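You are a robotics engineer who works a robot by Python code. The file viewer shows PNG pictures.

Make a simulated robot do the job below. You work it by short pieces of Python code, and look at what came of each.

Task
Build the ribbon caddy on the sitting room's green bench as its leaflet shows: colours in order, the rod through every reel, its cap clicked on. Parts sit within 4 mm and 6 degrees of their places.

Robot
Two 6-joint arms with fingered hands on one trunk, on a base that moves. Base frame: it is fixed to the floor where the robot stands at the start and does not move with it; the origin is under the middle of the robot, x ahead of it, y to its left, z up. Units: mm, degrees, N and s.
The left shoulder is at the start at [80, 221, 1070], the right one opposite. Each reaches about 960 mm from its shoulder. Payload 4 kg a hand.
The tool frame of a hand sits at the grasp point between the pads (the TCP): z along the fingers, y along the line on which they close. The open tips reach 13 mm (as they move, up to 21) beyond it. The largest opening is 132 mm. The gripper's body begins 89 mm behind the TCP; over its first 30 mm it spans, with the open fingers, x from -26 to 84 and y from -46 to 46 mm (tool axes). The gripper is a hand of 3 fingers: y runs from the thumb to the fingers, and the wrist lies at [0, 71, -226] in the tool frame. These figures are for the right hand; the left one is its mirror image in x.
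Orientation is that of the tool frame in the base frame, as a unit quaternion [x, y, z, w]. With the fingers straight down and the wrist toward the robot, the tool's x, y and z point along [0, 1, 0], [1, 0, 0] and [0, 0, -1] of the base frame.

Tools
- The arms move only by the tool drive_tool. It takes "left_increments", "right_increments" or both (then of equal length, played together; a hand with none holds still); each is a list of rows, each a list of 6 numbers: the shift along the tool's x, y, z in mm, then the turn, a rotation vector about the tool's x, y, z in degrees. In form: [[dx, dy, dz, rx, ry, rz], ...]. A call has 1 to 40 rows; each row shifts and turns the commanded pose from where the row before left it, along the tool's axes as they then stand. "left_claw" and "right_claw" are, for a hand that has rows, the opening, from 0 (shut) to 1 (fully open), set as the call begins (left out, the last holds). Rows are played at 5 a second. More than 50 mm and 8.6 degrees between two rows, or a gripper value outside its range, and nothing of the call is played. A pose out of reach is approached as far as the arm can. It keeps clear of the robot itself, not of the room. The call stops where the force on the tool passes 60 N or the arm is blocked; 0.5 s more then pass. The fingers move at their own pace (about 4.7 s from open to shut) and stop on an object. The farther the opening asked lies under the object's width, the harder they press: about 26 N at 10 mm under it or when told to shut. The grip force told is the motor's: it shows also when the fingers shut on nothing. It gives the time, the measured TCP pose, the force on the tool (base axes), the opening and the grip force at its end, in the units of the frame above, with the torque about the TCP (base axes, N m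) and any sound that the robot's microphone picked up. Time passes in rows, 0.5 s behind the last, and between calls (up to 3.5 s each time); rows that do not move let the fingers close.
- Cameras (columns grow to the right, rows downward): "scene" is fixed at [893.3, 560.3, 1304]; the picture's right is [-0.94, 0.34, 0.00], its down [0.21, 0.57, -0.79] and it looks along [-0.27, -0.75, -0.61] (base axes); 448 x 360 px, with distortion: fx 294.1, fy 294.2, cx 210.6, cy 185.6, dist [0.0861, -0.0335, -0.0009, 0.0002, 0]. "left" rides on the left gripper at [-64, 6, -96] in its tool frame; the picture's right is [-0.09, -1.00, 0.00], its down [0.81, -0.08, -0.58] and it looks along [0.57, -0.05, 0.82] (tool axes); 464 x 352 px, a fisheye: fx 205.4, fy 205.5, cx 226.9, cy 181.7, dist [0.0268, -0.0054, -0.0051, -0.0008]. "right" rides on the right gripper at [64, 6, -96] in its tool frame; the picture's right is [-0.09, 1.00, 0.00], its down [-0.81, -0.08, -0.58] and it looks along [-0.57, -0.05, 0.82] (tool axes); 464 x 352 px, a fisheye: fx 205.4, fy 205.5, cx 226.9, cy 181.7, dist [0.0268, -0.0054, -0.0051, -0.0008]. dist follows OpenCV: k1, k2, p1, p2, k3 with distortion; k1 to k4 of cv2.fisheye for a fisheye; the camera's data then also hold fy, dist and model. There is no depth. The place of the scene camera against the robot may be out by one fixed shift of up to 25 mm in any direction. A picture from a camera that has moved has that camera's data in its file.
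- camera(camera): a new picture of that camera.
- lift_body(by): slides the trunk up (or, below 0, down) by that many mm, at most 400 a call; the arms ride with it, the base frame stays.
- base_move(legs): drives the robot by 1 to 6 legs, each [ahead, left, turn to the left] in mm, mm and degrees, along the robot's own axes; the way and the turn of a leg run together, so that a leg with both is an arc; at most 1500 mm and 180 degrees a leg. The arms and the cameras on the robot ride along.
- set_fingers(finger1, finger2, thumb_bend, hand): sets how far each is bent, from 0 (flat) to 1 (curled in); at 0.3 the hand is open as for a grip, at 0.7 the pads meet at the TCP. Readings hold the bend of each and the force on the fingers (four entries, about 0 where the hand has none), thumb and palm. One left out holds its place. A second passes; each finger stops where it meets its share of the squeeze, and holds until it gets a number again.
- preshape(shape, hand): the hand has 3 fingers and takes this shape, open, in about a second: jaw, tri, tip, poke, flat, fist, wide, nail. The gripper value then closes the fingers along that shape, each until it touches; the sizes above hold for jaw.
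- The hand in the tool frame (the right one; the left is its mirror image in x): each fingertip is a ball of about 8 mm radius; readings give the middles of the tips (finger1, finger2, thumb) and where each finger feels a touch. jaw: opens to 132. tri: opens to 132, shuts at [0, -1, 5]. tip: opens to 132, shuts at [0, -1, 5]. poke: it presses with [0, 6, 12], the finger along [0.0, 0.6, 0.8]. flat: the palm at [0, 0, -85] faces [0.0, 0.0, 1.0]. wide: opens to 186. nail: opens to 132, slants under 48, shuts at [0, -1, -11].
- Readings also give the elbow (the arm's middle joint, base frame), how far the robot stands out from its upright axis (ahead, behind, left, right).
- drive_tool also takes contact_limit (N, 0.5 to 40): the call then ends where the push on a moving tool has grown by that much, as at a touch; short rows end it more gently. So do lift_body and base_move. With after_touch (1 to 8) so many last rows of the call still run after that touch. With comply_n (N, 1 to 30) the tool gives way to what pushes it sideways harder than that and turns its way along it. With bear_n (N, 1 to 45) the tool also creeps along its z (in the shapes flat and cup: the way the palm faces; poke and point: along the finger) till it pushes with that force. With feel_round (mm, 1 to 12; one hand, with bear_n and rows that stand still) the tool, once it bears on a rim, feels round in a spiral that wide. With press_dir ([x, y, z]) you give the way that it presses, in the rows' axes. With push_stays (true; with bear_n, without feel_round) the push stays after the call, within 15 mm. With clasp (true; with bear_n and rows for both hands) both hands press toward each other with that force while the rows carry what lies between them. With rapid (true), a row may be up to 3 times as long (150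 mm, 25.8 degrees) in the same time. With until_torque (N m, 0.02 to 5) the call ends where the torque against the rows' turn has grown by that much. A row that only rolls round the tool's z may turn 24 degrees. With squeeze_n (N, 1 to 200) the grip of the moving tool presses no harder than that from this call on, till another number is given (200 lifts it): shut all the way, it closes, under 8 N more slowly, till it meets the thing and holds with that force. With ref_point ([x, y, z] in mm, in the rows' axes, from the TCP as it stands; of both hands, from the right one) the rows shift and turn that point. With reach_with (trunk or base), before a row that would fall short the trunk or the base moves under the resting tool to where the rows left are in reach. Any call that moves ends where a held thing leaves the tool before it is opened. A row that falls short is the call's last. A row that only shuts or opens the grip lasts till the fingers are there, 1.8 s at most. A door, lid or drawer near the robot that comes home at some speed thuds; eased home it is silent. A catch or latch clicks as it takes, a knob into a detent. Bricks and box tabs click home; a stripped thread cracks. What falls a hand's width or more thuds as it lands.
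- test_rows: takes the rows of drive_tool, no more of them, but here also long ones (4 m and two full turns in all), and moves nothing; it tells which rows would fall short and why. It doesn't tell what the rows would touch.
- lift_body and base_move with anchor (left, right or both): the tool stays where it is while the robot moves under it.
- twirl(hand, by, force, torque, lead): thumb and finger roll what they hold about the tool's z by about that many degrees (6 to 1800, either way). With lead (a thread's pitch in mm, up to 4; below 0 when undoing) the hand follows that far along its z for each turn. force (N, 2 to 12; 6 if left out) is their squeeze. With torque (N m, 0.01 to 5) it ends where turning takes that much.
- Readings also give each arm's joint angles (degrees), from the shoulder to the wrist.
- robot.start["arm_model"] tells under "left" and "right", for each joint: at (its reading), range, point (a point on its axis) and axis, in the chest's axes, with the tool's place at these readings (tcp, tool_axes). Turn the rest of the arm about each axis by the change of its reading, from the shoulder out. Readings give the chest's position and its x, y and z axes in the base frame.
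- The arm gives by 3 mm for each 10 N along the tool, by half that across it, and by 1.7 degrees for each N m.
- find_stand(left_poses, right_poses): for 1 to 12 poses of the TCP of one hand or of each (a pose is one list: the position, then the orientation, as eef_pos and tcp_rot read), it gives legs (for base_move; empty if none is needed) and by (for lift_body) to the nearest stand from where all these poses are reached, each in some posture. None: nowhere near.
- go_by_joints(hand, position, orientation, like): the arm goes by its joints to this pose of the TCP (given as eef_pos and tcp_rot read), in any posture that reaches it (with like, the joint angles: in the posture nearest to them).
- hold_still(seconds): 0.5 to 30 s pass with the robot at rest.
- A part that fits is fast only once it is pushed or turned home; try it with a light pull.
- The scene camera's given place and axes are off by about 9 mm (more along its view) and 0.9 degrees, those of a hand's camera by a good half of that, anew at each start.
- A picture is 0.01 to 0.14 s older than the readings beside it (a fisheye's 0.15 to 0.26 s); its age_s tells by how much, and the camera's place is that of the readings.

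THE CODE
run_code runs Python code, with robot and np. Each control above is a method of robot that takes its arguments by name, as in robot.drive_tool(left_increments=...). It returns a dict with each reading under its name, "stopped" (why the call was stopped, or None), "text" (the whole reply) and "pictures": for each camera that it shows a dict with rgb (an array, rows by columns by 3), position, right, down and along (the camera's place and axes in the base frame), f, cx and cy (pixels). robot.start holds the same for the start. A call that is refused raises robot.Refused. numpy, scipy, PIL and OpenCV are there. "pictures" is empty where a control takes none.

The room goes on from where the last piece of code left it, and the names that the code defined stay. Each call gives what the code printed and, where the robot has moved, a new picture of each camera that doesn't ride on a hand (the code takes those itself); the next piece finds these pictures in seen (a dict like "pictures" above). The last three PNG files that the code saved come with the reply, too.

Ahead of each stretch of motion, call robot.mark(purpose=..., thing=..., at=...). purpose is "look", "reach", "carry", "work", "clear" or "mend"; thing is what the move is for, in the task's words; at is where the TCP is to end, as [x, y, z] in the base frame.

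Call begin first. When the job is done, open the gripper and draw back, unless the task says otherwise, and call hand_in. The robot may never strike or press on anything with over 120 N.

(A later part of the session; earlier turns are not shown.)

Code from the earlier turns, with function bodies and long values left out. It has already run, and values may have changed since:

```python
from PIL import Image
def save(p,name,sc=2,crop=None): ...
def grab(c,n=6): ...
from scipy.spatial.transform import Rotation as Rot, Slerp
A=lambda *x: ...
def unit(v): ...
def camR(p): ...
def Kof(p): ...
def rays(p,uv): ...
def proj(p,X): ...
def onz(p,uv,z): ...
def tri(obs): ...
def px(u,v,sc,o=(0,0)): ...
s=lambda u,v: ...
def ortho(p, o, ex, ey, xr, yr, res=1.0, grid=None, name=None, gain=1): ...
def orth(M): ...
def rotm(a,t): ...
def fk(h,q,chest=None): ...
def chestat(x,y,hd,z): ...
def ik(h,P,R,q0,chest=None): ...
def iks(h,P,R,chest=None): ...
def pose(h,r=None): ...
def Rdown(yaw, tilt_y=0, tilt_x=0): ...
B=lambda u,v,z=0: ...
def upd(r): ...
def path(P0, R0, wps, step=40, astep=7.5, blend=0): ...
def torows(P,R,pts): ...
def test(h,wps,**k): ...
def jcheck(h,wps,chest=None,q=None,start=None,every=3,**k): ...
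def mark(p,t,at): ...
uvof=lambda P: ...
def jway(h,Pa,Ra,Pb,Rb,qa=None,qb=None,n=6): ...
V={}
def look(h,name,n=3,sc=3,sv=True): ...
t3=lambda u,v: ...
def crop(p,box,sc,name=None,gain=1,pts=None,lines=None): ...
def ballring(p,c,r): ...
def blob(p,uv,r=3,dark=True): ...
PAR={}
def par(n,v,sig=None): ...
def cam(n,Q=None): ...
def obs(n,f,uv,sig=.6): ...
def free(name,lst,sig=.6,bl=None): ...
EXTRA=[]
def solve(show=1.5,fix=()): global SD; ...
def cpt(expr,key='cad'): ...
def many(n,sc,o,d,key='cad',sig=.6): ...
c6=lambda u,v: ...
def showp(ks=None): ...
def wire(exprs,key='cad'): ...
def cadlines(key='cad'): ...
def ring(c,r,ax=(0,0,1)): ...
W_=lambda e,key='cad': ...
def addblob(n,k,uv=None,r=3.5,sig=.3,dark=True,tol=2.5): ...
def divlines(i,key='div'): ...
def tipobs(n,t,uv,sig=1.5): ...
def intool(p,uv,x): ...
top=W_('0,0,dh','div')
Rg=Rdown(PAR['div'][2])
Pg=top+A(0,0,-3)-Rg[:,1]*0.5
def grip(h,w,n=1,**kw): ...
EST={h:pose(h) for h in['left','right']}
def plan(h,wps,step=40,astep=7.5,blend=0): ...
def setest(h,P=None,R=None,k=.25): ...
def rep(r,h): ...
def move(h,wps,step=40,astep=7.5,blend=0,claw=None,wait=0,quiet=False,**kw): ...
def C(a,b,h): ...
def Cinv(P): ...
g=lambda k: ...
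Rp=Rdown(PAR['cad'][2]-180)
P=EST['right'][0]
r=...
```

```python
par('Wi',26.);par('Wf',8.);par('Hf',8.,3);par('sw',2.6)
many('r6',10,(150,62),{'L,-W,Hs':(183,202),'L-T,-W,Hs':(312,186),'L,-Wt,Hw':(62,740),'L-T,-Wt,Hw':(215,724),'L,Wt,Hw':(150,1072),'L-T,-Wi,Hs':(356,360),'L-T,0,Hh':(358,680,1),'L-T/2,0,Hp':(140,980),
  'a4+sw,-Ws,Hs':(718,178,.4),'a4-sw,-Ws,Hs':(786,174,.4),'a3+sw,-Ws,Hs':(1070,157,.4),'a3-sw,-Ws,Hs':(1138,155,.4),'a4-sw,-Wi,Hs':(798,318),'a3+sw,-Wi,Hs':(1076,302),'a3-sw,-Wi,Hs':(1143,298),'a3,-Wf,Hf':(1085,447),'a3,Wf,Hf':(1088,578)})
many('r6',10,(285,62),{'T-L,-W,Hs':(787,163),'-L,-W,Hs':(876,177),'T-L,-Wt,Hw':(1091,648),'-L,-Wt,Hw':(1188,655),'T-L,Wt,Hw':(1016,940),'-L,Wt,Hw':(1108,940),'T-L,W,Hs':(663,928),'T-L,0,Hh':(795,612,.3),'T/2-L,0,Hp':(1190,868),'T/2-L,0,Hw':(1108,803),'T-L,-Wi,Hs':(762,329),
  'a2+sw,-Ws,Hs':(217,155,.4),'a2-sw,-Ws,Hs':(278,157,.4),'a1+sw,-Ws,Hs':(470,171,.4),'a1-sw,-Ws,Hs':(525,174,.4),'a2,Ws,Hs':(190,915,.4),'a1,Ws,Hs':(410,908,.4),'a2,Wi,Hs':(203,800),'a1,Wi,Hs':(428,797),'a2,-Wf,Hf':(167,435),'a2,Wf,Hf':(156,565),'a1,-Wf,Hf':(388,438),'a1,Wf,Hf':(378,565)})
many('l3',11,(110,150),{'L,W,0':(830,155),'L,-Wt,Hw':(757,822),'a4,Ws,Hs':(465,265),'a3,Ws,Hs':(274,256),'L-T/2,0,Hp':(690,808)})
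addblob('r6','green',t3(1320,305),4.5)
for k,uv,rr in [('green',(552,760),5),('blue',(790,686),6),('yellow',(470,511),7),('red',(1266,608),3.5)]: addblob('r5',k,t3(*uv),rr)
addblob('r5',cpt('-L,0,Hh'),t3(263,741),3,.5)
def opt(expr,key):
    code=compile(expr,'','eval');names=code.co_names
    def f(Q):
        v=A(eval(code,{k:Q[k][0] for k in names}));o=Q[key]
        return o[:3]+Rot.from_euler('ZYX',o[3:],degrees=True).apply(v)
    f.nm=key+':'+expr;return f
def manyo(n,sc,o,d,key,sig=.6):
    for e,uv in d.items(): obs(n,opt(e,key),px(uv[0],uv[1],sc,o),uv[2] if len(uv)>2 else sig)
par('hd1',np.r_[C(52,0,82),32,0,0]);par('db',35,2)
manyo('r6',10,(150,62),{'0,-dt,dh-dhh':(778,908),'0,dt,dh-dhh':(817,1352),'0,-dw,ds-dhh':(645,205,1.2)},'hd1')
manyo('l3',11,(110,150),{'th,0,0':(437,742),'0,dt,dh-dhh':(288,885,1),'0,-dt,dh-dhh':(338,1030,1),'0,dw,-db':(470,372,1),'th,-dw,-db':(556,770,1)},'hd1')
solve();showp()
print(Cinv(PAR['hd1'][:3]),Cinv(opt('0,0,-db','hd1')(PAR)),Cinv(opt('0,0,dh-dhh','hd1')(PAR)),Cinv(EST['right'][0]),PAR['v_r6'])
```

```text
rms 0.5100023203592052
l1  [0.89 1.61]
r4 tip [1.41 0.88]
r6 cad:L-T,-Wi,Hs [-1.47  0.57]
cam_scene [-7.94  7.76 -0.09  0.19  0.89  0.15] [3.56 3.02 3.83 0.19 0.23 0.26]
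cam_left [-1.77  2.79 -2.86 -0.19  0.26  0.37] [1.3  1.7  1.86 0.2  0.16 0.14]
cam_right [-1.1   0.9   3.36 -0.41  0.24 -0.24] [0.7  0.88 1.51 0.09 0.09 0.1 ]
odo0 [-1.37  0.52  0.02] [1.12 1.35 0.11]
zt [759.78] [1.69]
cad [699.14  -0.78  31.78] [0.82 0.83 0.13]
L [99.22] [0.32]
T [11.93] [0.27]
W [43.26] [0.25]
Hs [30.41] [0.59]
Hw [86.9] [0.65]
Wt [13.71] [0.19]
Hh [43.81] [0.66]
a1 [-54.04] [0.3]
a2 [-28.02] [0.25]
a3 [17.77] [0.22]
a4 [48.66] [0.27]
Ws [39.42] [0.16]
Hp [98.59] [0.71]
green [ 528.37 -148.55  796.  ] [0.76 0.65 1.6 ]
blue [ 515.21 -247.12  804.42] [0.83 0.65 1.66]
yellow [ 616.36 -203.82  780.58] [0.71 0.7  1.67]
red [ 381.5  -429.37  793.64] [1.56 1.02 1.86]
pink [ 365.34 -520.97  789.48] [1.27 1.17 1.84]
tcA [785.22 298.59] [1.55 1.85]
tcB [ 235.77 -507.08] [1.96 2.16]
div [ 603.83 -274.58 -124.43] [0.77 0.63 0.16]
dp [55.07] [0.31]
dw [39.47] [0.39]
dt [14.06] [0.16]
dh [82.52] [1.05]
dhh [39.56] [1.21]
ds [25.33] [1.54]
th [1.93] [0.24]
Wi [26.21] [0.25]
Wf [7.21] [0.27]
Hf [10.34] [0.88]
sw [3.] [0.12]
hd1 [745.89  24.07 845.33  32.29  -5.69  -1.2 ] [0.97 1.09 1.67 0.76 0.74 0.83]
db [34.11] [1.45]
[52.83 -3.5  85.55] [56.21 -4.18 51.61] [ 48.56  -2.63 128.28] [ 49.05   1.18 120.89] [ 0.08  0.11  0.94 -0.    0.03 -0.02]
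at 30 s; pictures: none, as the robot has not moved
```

```python
many('r5',3,(0,0),{'0,dt,dh':(681,459),'0,-dt,dh':(694,592),'dp,dt,dh':(986,443),'2*dp,dt,dh':(1206,438),'2*dp,-dt,dh':(1169,547),'3*dp,dt,dh':(1335,441),'3*dp,-dt,dh':(1300,531),'0,dw,ds':(663,252,1)},'div')
addblob('r5',cpt('2*dp-th,0,dhh','div'),t3(1085,409),8,.4,False);addblob('r5',cpt('3*dp-th,0,dhh','div'),t3(1221,413),8,.4,False)
def incam(n,X,Q): p=cam(n,Q);return camR(p).T@(X-p['position'])
f1=cpt('0,0,dh','div');f2=opt('0,0,dh-dhh','hd1')
EXTRA.append(lambda Q:(incam('r5',f1(Q),Q)-incam('r6',f2(Q),Q))/.4)
solve();showp(['cam_right','cam_left','zt','cad','div','dh','dhh','ds','dw','dt','db','hd1','sw','Ws','Hh','Hf','Hs'])
print(Cinv(PAR['hd1'][:3]),Cinv(opt('0,0,-db','hd1')(PAR)),Cinv(opt('0,0,dh-dhh','hd1')(PAR)),Cinv(EST['right'][0]),PAR['v_r6'],PAR['v_r5'])
def hdlines(key): return [[opt('%sth,%s'%(g_,e),key)(PAR) for e in['dw,-db','dw,ds-dhh','dt,dh-dhh','-dt,dh-dhh','-dw,ds-dhh','-dw,-db','dw,-db']] for g_ in '+-']
crop(cam('r6'),(180,62,290,202),8,'a.png',1.4,lines=cadlines()+hdlines('hd1'))
crop(cam('l3'),(110,150,210,255),10,'c.png',1.4,lines=cadlines()+hdlines('hd1'));
```

```text
skip r5 div:3*dp-th,0,dhh [406.67 137.33] [401.73 143.4 ]
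rms 0.5733444353923111
l1  [0.9  1.64]
r6 cad:L-T,-Wi,Hs [-1.47  0.58]
r5 div:dp,dt,dh [ 1.56 -0.56]
cam_right [-1.2   0.95  3.24 -0.43  0.26 -0.25] [0.69 0.87 1.5  0.09 0.09 0.1 ]
cam_left [-1.56  2.34 -2.7  -0.23  0.24  0.34] [1.29 1.69 1.86 0.2  0.16 0.14]
zt [759.78] [1.68]
cad [699.11  -0.66  31.8 ] [0.82 0.82 0.13]
div [ 603.56 -275.03 -124.32] [0.74 0.61 0.14]
dh [82.88] [0.88]
dhh [40.23] [1.01]
ds [26.17] [1.36]
dw [39.38] [0.35]
dt [14.02] [0.13]
db [33.83] [1.47]
hd1 [745.8   24.63 844.38  32.32  -5.46  -1.78] [0.97 1.08 1.63 0.79 0.76 0.8 ]
sw [3.] [0.12]
Ws [39.49] [0.16]
Hh [43.85] [0.66]
Hf [10.31] [0.88]
Hs [30.41] [0.59]
[53.   -3.11 84.6 ] [56.23 -4.13 50.95] [ 48.94  -1.83 127.04] [ 49.01   1.04 120.9 ] [ 0.11  0.13  1.1   0.01  0.03 -0.02] [ 0.17 -0.39 -0.43 -0.07  0.01  0.03]
at 30 s; pictures: a.png, c.png
```

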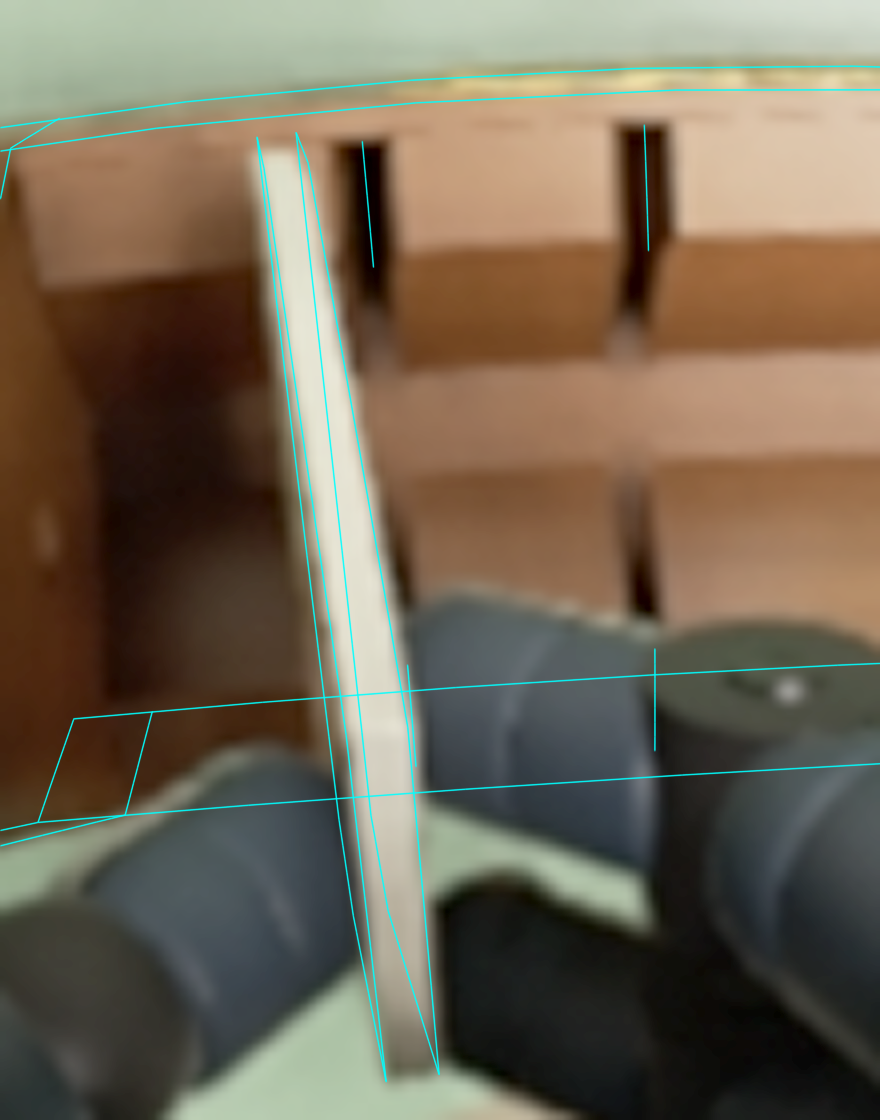

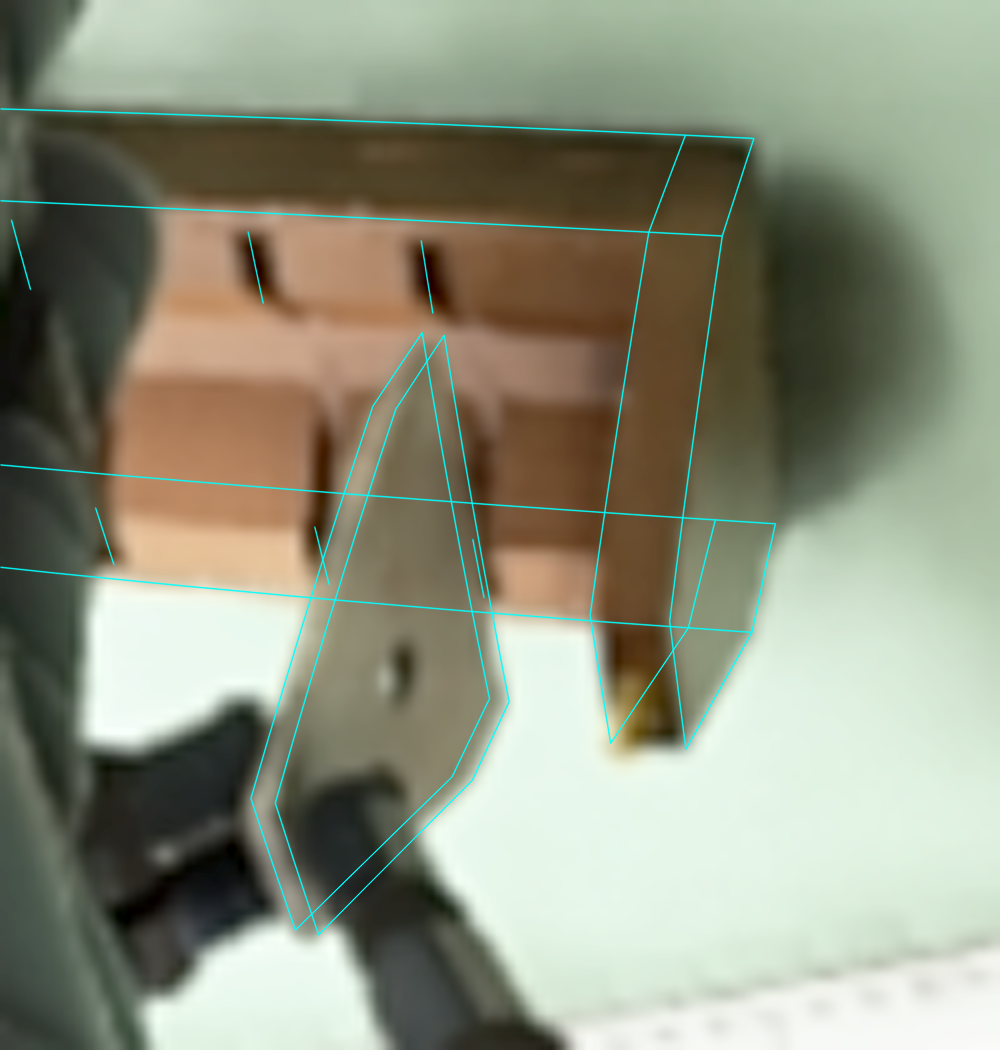

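```python
EXTRA.append(lambda Q:Q['hd1'][5]/.3)
solve(show=3);showp(['cad','hd1','dw','db']);print(Cinv(PAR['hd1'][:3]))
def objT(key): o=PAR[key];return o[:3].copy(),Rot.from_euler('ZYX',o[3:],degrees=True).as_matrix()
def Rcad(): return rotm(A(0,0,1),np.radians(PAR['cad'][2]))
def inhand(h,Po,Ro): P,R=EST[h];return R.T@(Po-P),R.T@Ro
def tcpfor(G,Po,Ro): R=Ro@G[1].T;return A(Po)-R@G[0],R
G1=inhand('right',*objT('hd1'));print(G1)
r=move('right',[tcpfor(G1,C(g('a4'),0,g('Hs')+34+3.5),Rcad())],step=7,astep=2,wait=1)
look('right','r7',n=6,sv=False);look('left','l4',n=6,sv=False)
crop(cam('r7'),(195,62,265,132),16,'a.png',1.3)
crop(cam('l4'),(125,155,185,235),14,'c.png',1.4);
```

```text
rms 0.5799146186526343
cad [699.08  -0.63  31.81] [0.82 0.82 0.13]
hd1 [745.55  25.63 844.7   31.87  -5.92  -0.2 ] [0.96 0.98 1.62 0.76 0.72 0.28]
dw [39.49] [0.35]
db [32.94] [1.39]
[53.33 -2.18 84.96]
(array([ 3.1 , -4.29, 35.98]), array([[ 0.  , -1.  , -0.  ],
       [-0.99, -0.  ,  0.1 ],
       [-0.1 ,  0.  , -0.99]]))
right stop: None t 31.0 P [739.8  27.5 863.8] F [0.3, -1.0, -0.7] T [0.04, -0.03, 0.02] w 2.8 ff [6.6, 6.8, 0.1, 0.0, 13.5, 0.0] q [-38.1, 27.4, 0.0, 71.0, 15.7, -67.8, 151.5]
    {'right_touch': [[11.9, 1.5, 4.2], [-11.5, 1.1, 3.3], [-0.2, -2.9, 3.0]]}
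    off [ 1.38  0.14 -0.09] [-0.06 -0.05 -0.02]
at 31 s; pictures: scene, a.png, c.png
```

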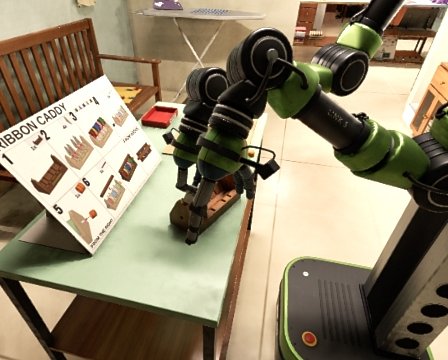

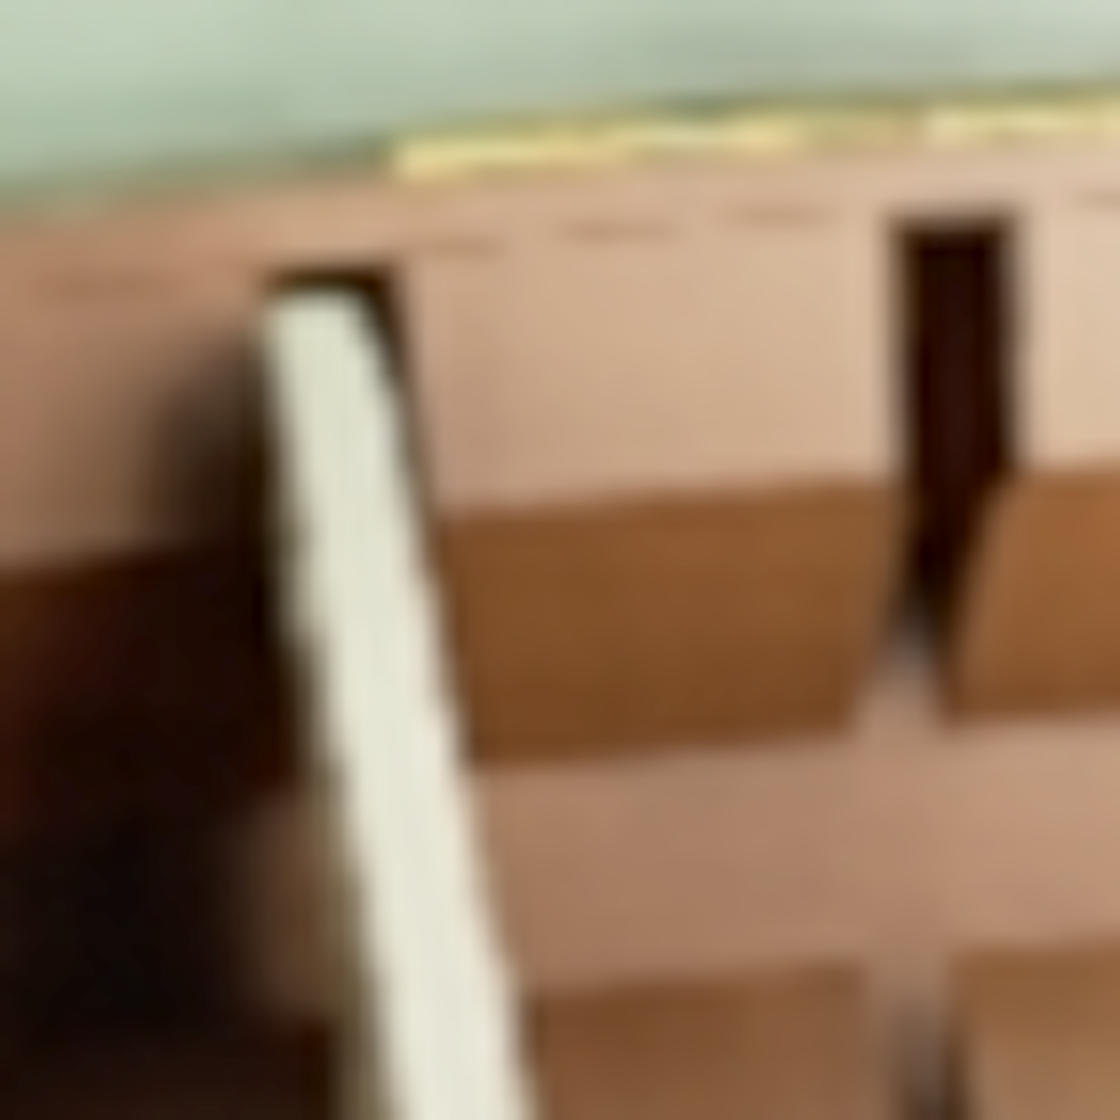

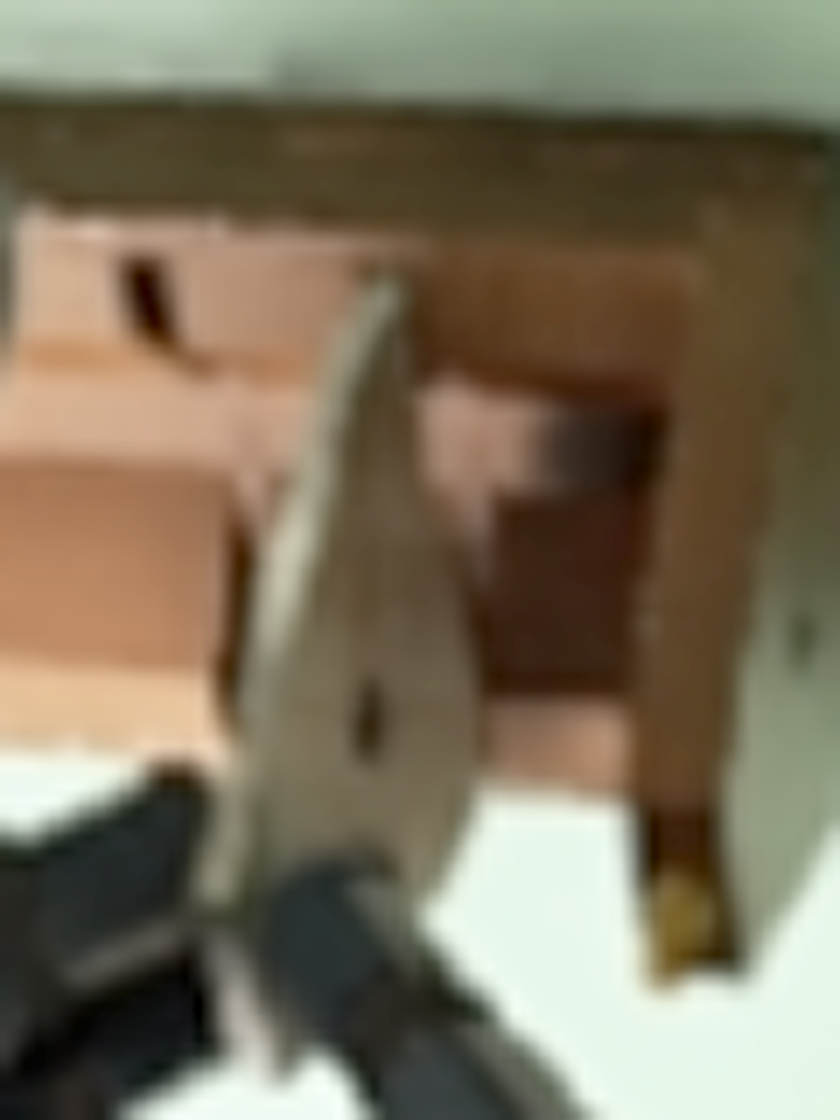

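```python
def onC(n,uv,h): return Cinv(onz(cam(n),uv,g('zt')+h))
q=lambda u,v:px(u,v,16,(195,62))
print(Cinv(cam('r7')['position']))
print('slot end',onC('r7',q(335,265),30.4),'a3',onC('r7',q(953,218),30.4),'white end as shoulder',onC('r7',q(313,290),53),'as foot',onC('r7',q(313,290),34))
q=lambda u,v:px(u,v,14,(125,155))
print('L: a3 end',onC('l4',q(138,255),30.4),'foot',onC('l4',q(388,272),34),onC('l4',q(388,272),32))
print(V['r7']['rgb'][76:86,210:220,1])
```

```text
[ 54.59 -57.18 198.21]
slot end [ 47.79 -38.02  30.4 ] a3 [ 16.87 -37.81  30.4 ] white end as shoulder [ 49.75 -39.61  53.  ] as foot [ 49.11 -37.31  34.  ]
L: a3 end [17.97 38.47 30.4 ] foot [51.27 40.34 34.  ] [50.47 38.97 32.  ]
[[133 136 141 146 146 146 148 149 148 145]
 [127 130 133 136 137 136 135 134 129 125]
 [112 105  97  90  85  81  77  74  72  82]
 [104  80  55  40  32  28  22  16  20  55]
 [104  88  85  96 101 100  83  46  18  46]
 [101 114 146 175 184 183 159  98  34  37]
 [ 91 118 165 201 210 210 192 131  58  34]
 [ 71 102 157 200 211 212 206 166  98  41]
 [ 54  84 145 196 210 212 214 198 133  57]
 [ 44  67 130 188 208 212 215 206 150  74]]
at 31 s; pictures: none, as the robot has not moved
```

```python
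def dC(a,b,h): return Rcad()@A(a,b,h)
P,R=EST['right']
r=move('right',[(P+dC(-1.3,-.3,-1),None),(P+dC(-1.3,-.3,-27),None)],step=2.5,contact_limit=3)
print(Cinv(P),Cinv(EST['right'][0]))
look('right','r8',n=4,sv=False);look('left','l5',n=4,sv=False)
crop(cam('r8'),(170,62,300,202),8,'a.png',1.3)
crop(cam('l5'),(125,155,185,235),12,'c.png',1.4);
```

```text
right stop: stopped in row 5 (right hand): the force on the tool changed by as much as was asked; the commanded pose now lies on the row's line, as far along as the tool got t 32.4 P [739.9  27.1 859.6] F [1.4, -0.4, 0.0] T [0.01, 0.0, 0.01] w 3.4 ff [6.6, 7.7, 0.0, 0.1, 14.3, 0.0] q [-38.0, 27.2, 0.0, 70.6, 15.9, -67.4, 151.2]
    {'right_touch': [[12.4, 2.0, 3.6], [-11.5, 0.6, 3.8], [0.4, -3.3, 2.1]], 'stopped in row 5 (right hand)': "the force on the tool changed by as much as was asked; the commanded pose now lies on the row's line, as far along as the tool got"}
    off [ 2.08  0.64 22.73] [ 0.13  0.02 -0.02]
[ 48.5    2.89 104.13] [49.31  2.05 99.86]
at 32 s; pictures: scene, a.png, c.png
```

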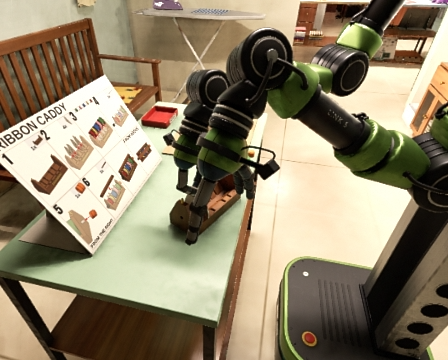

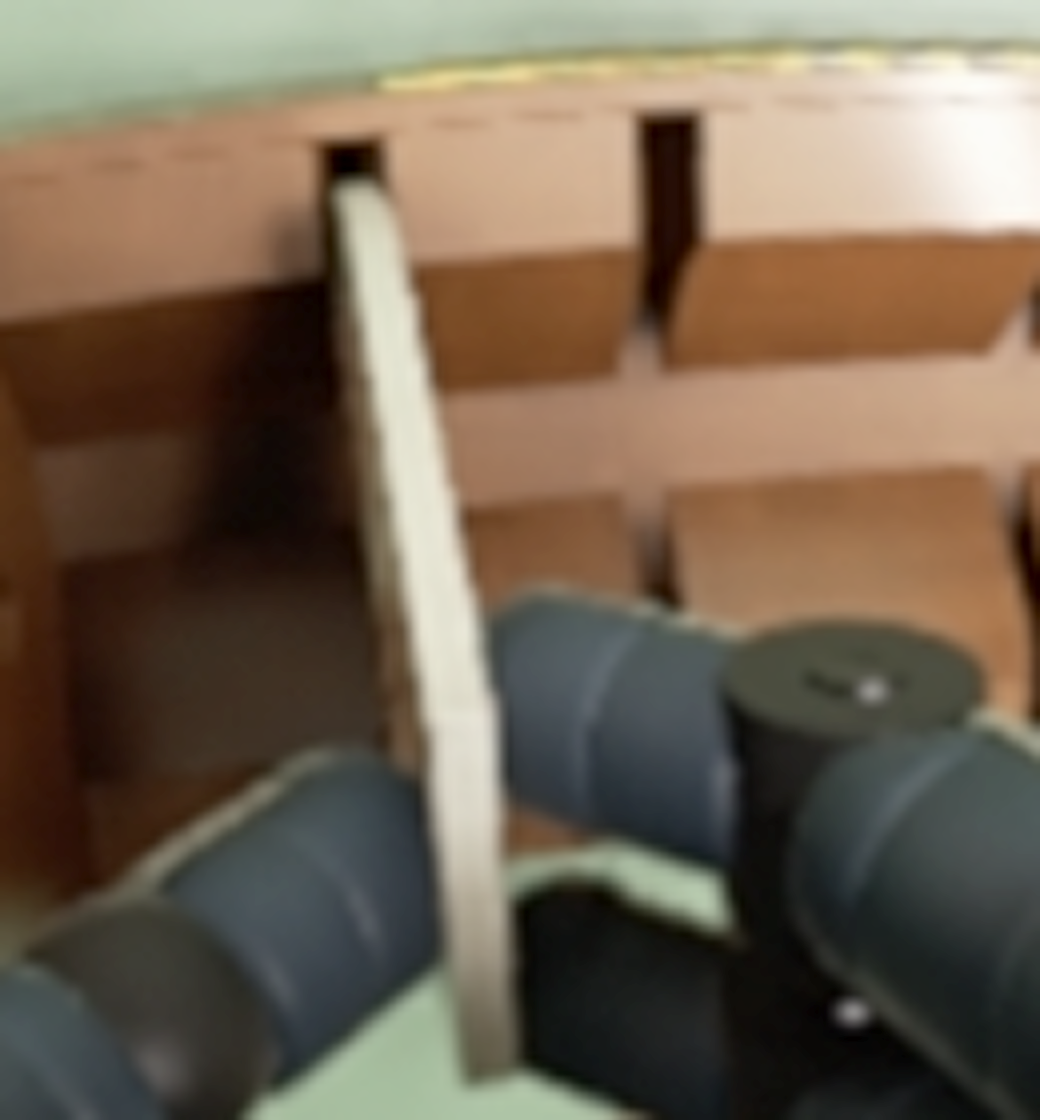

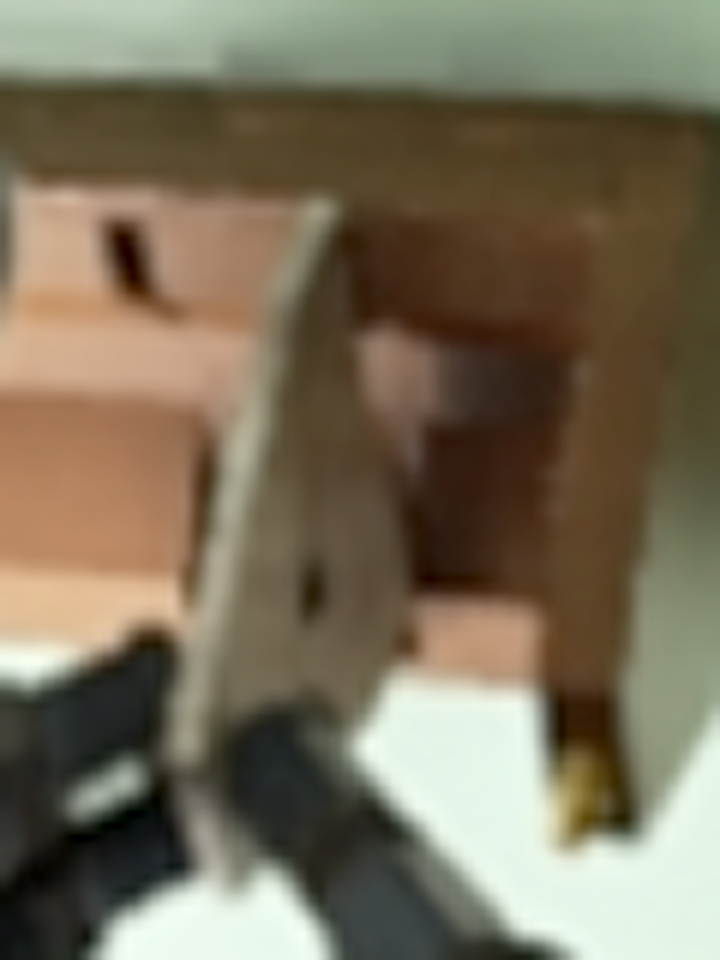

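```python
q=lambda u,v:px(u,v,8,(170,62))
print('slot end',onC('r8',q(350,140),30.4),'foot',onC('r8',q(356,180),30))
q=lambda u,v:px(u,v,12,(125,155))
print('L: a3 end',onC('l5',q(119,218),30.4),'foot',onC('l5',q(326,200),30.4))
def rotC(ax,deg): return rotm(Rcad()@A(ax),np.radians(deg))
P,R=EST['right'];R2_=rotC((1,0,0),-2.0)@R
print(Rcad().T@((R2_-R)@A(0,-7,70)))
r=move('right',[(P+dC(0,-.8,1.0),R2_),(P+dC(0,-.8,-23),None)],step=2.5,astep=1,contact_limit=3)
print(Cinv(P),Cinv(EST['right'][0]))
look('right','r9',n=4,sv=False);look('left','l6',n=4,sv=False)
crop(cam('r9'),(170,62,300,202),8,'a.png',1.3)
crop(cam('l6'),(125,155,185,235),12,'c.png',1.4);
```

```text
slot end [ 48.9  -38.37  30.4 ] foot [ 48.73 -34.28  30.  ]
L: a3 end [18.22 38.7  30.4 ] foot [49.73 43.33 30.4 ]
[ 0.   -2.46  0.04]
right stop: stopped in row 5 (right hand): the force on the tool changed by as much as was asked; the commanded pose now lies on the row's line, as far along as the tool got t 33.8 P [738.4  27.6 860.9] F [0.9, -0.2, 1.3] T [0.02, 0.03, 0.01] w 3.5 ff [6.8, 7.8, 0.0, 0.1, 14.6, 0.1] q [-38.7, 26.5, 0.0, 71.8, 14.1, -66.9, 151.5]
    {'right_touch': [[12.1, 1.2, 4.2], [-10.5, 0.3, 3.3], [-0.5, -2.7, 3.4]], 'stopped in row 5 (right hand)': "the force on the tool changed by as much as was asked; the commanded pose now lies on the row's line, as far along as the tool got"}
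    off [-1.92  1.18 24.3 ] [0.12 0.1  0.09]
[49.31  2.05 99.86] [ 48.3    3.26 101.16]
at 34 s; pictures: scene, a.png, c.png
```

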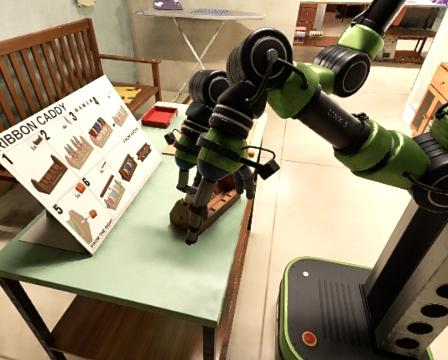

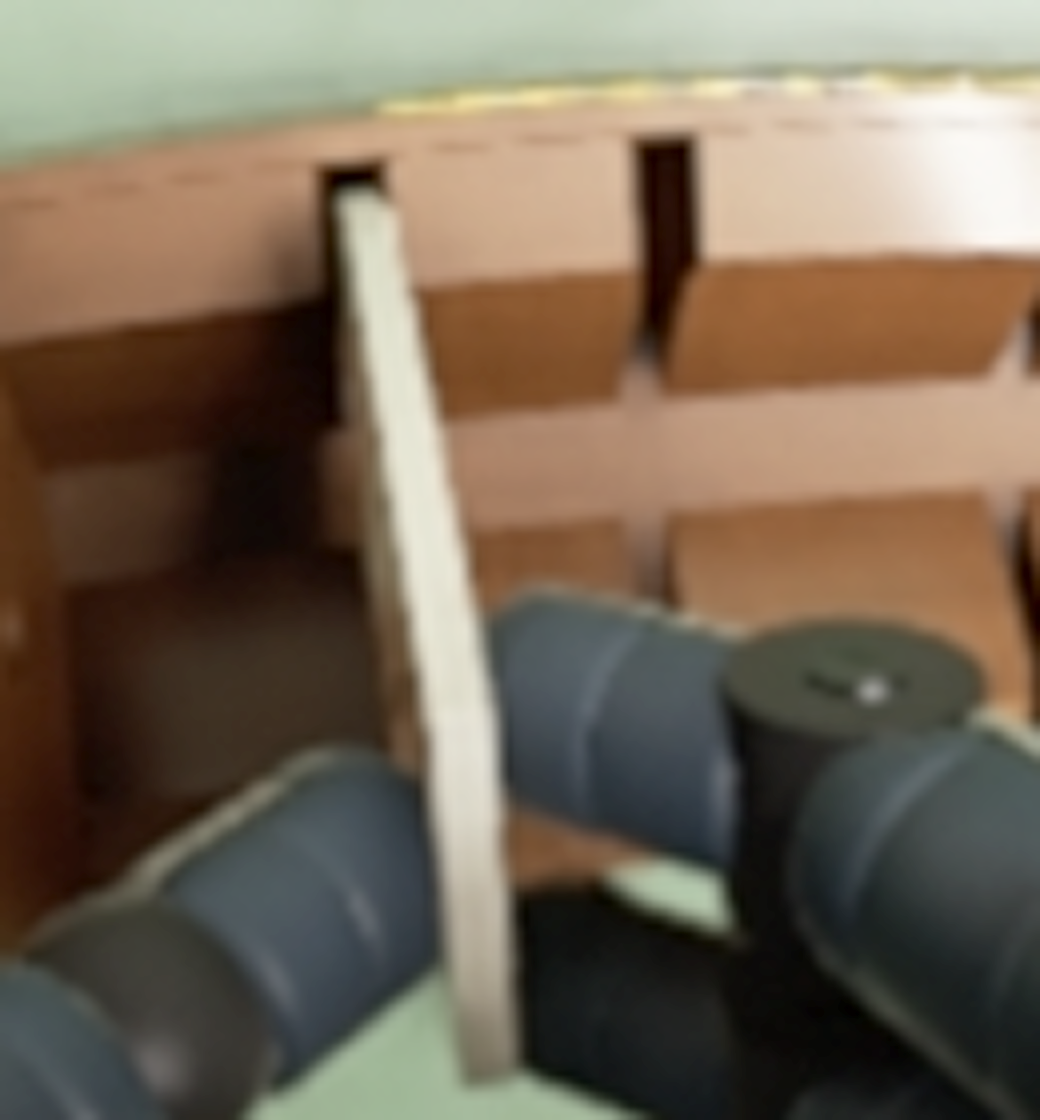

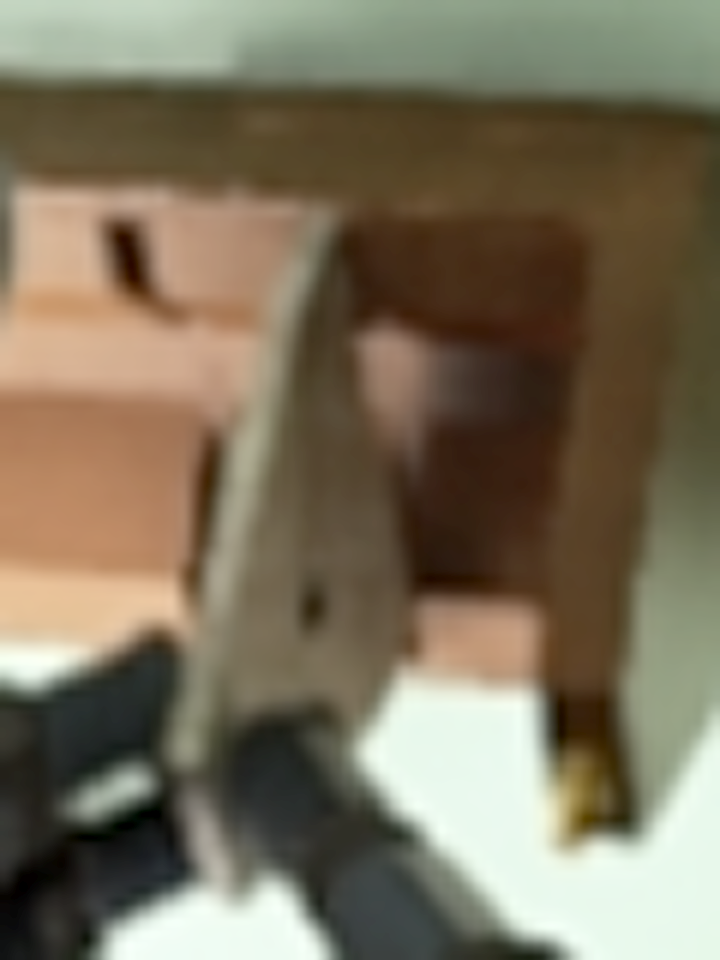

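```python
def seq(h,pts,claw=None,**kw):
    # explicit list of (P,R) rows
    P,R=EST[h];L=[]
    for p,r_ in pts: L.append((A(p),L[-1][1] if (r_ is None and L) else (R if r_ is None else r_)))
    a={h+'_increments':torows(P,R,L)}
    if claw is not None: a[h+'_claw']=float(claw)
    r=upd(robot.drive_tool(**a,**kw))
    if r['stopped'] or 'bear_n' in kw or 'comply_n' in kw: setest(h)
    else: setest(h,*L[-1])
    rep(r,h);return r
def rep(r,h):
    P,R=pose(h,r)
    print(h,'stop:',(r['stopped'] or '-')[:90],'t',r.get('clock'),'P',P,'F',r.get(h+'_mean force',r[h+'_wrist_force']),'T',r[h+'_ft_torque'],'w',r[h+'_grip_width'],'ff',r[h+'_finger forces'],'q',r[h+'_joint angles'])
    ex={k:v for k,v in r.items() if k not in robot.start and 'mean force' not in k and 'joints allow' not in k and 'stopped in' not in k}
    if ex: print('   ',ex)
P,R=EST['right']
r=seq('right',[(P+dC(0,-.3,1.8),None),(P+dC(0,-2.8,1.8),None),(P+dC(0,-2.8,1.0),None)]+[(P+dC(0,-2.8,-z),None) for z in np.arange(1.5,25,2.5)],contact_limit=3)
print(Cinv(P),Cinv(EST['right'][0]))
look('right','r9',n=4,sv=False);look('left','l6',n=4,sv=False)
crop(cam('r9'),(170,62,300,202),8,'a.png',1.3)
crop(cam('l6'),(125,155,185,235),12,'c.png',1.4);
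```

```text
right stop: stopped in row 7 (right hand): the force on the tool changed by as much as was asked; the  t 35.7 P [740.3  25.2 860. ] F [0.0, -0.2, 0.9] T [0.01, -0.04, -0.01] w 3.3 ff [7.0, 6.3, 0.0, 0.0, 13.4, 0.0] q [-38.5, 26.8, 0.0, 71.2, 14.0, -66.5, 151.3]
    {'right_touch': [[11.0, -0.7, 4.2], [-11.8, 0.9, 4.2], [0.7, -2.9, 3.4]]}
[ 48.3    3.26 101.16] [ 48.64   0.22 100.26]
at 36 s; pictures: scene, a.png, c.png
```

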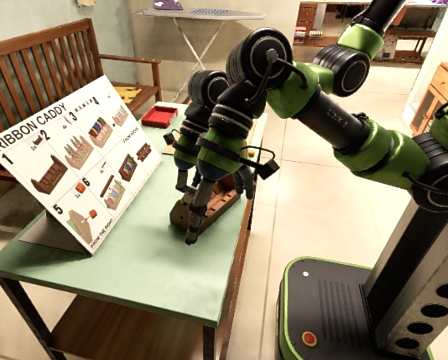

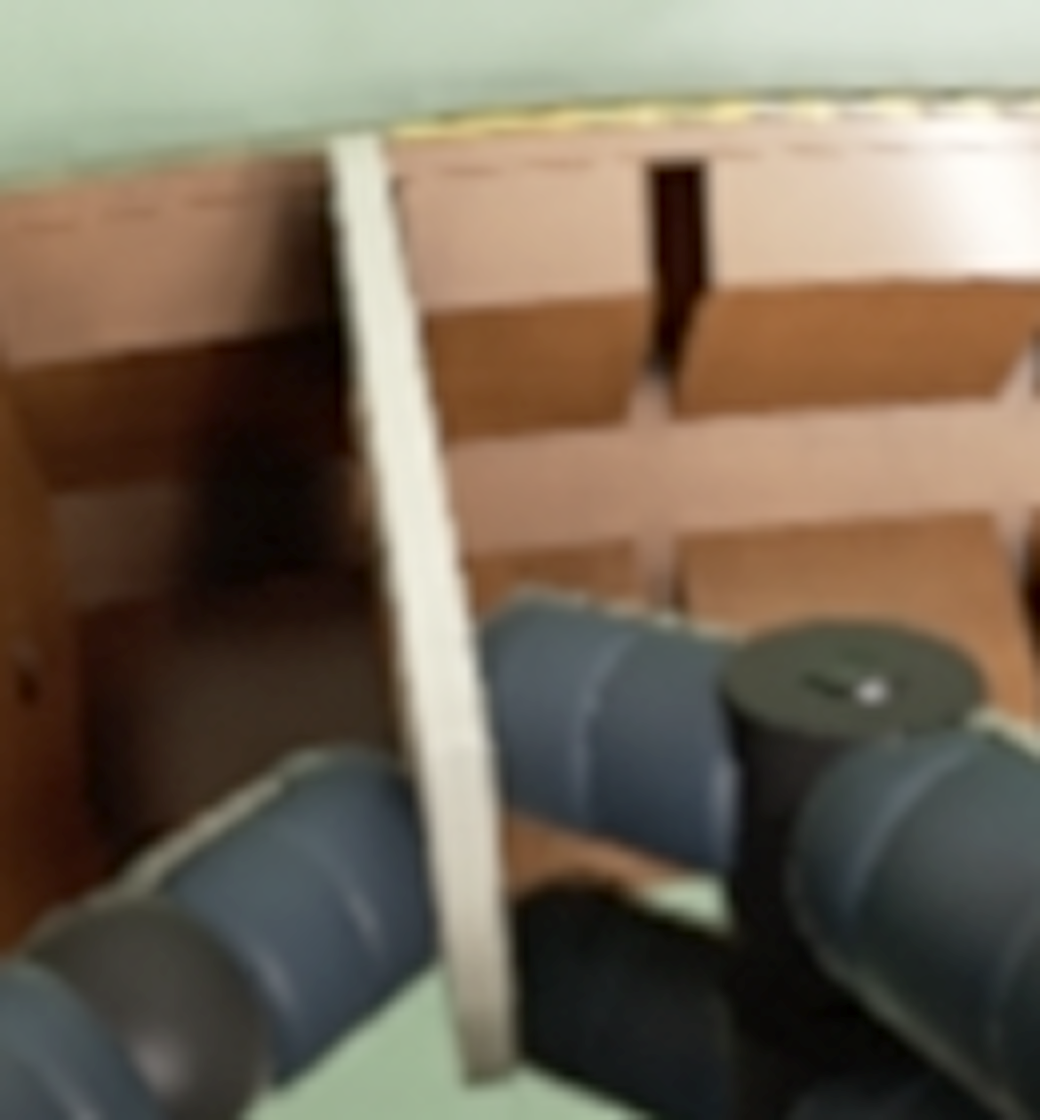

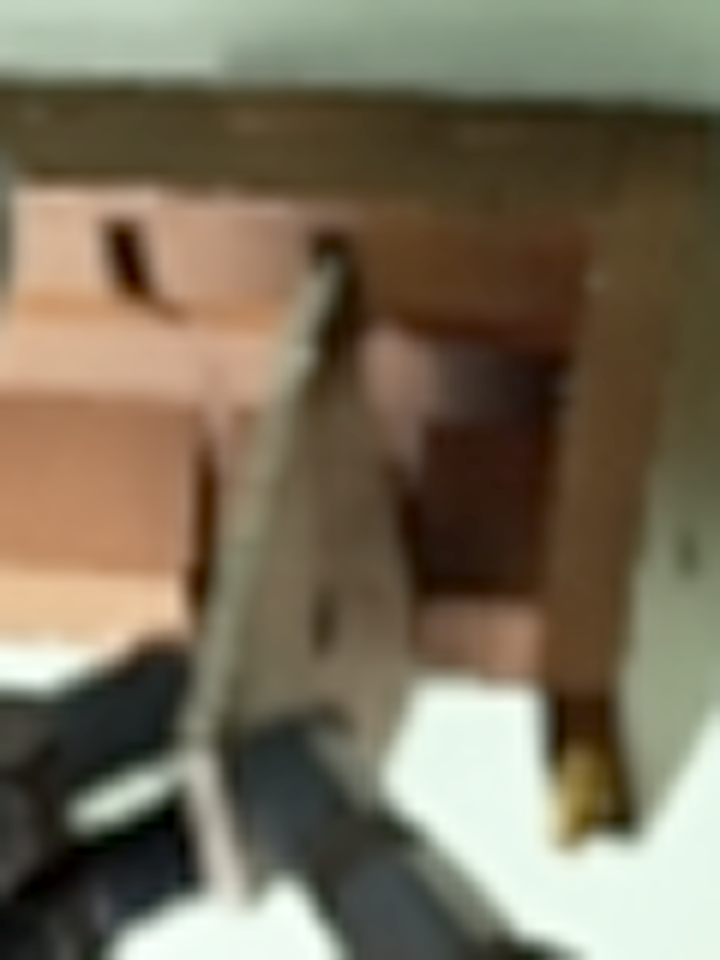

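```python
q=lambda u,v:px(u,v,8,(170,62))
print('a3 end',onC('r9',q(677,160),30.4),'foot',onC('r9',q(354,134),30.4))
q=lambda u,v:px(u,v,12,(125,155))
print('L: a3 end',onC('l6',q(119,218),30.4),'a4 end',onC('l6',q(328,229),30.4),'foot',onC('l6',q(335,253),30.4),onC('l6',q(335,253),25))
print(Cinv(cam('l6')['position']))
ims=[crop(V[n],(205,70,245,202),8,gain=.6) for n in['r5','r6','r7','r8','r9']]
Image.fromarray(np.hstack(ims)).save('a.png')
for n in['r7','r8','r9']: print(n,Cinv(V[n]['P']),Cinv(V[n]['position']-V[n]['R']@A(63.5,6,-95.7)),Rot.from_matrix(Rcad().T@V[n]['R']@Rdown(180).T).as_rotvec(degrees=True))
```

```text
a3 end [ 17.88 -40.06  30.4 ] foot [ 49.15 -45.42  30.4 ]
L: a3 end [18.26 38.39 30.4 ] a4 end [49.41 38.34 30.4 ] foot [49.88 34.46 30.4 ] [47.73 30.7  25.  ]
[157.04 221.01 298.81]
r7 [ 49.43   2.44 104.06] [ 49.42   3.82 104.65] [-0.    5.9   0.08]
r8 [49.31  2.05 99.86] [ 48.79   3.11 100.42] [0.15 5.86 0.08]
r9 [ 48.64   0.22 100.26] [49.33 -0.76 99.34] [-1.95  5.87 -0.08]
at 36 s; pictures: a.png
```

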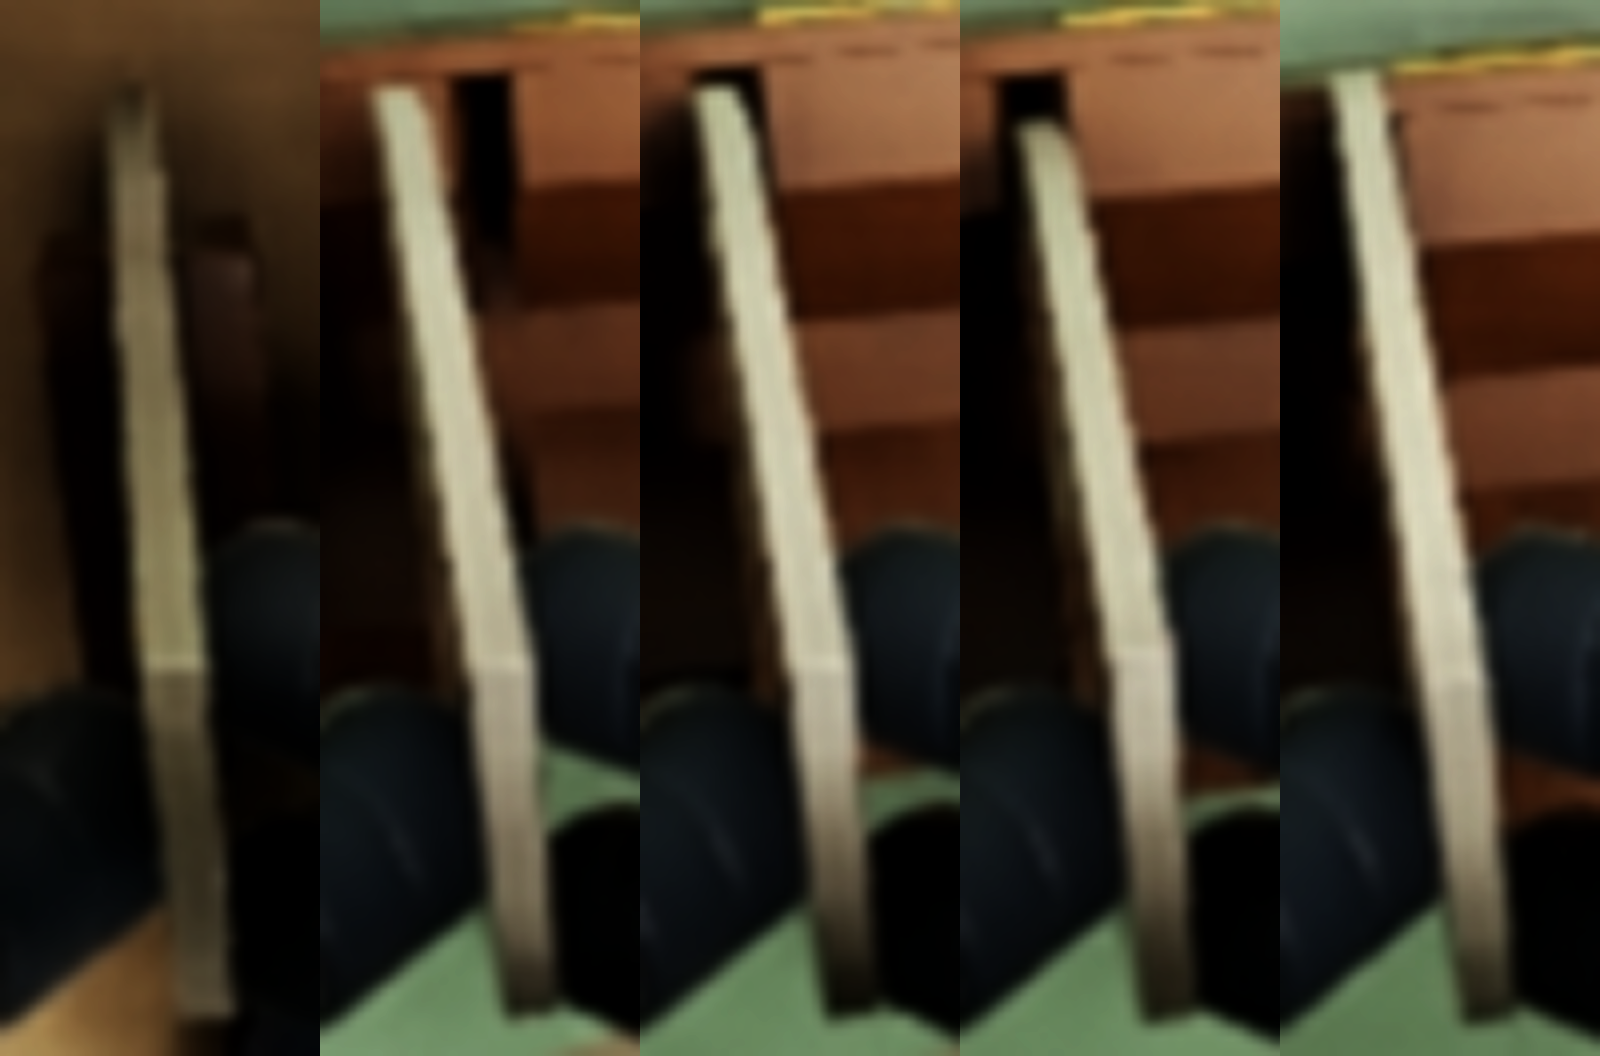

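```python
P,R=EST['right']
r=seq('right',[(P+dC(0,1.5,1.3),rotC((1,0,0),1.0)@R),(P+dC(0,3.1,1.9),rotC((1,0,0),2.2)@R)])
def chk(nr='r9',nl='l6'):
    look('right',nr,n=4,sv=False);look('left',nl,n=4,sv=False)
    Image.fromarray(np.hstack([crop(cam(nr),(195,62,265,132),12,gain=1.2),crop(cam(nl),(115,155,185,225),12,gain=1.4)])).save('a.png')
chk()
```

```text
right stop: - t 36.5 P [738.5  27.  861.3] F [-0.2, 0.2, 0.3] T [-0.03, -0.04, 0.02] w 3.2 ff [6.9, 6.1, 0.1, 0.0, 13.1, 0.1] q [-38.0, 27.2, 0.0, 70.7, 15.7, -67.6, 151.3]
    {'right_touch': [[11.8, 0.1, 4.0], [-12.2, 1.1, 3.7], [-0.5, -3.6, 3.0]]}
at 37 s; pictures: scene, a.png
```

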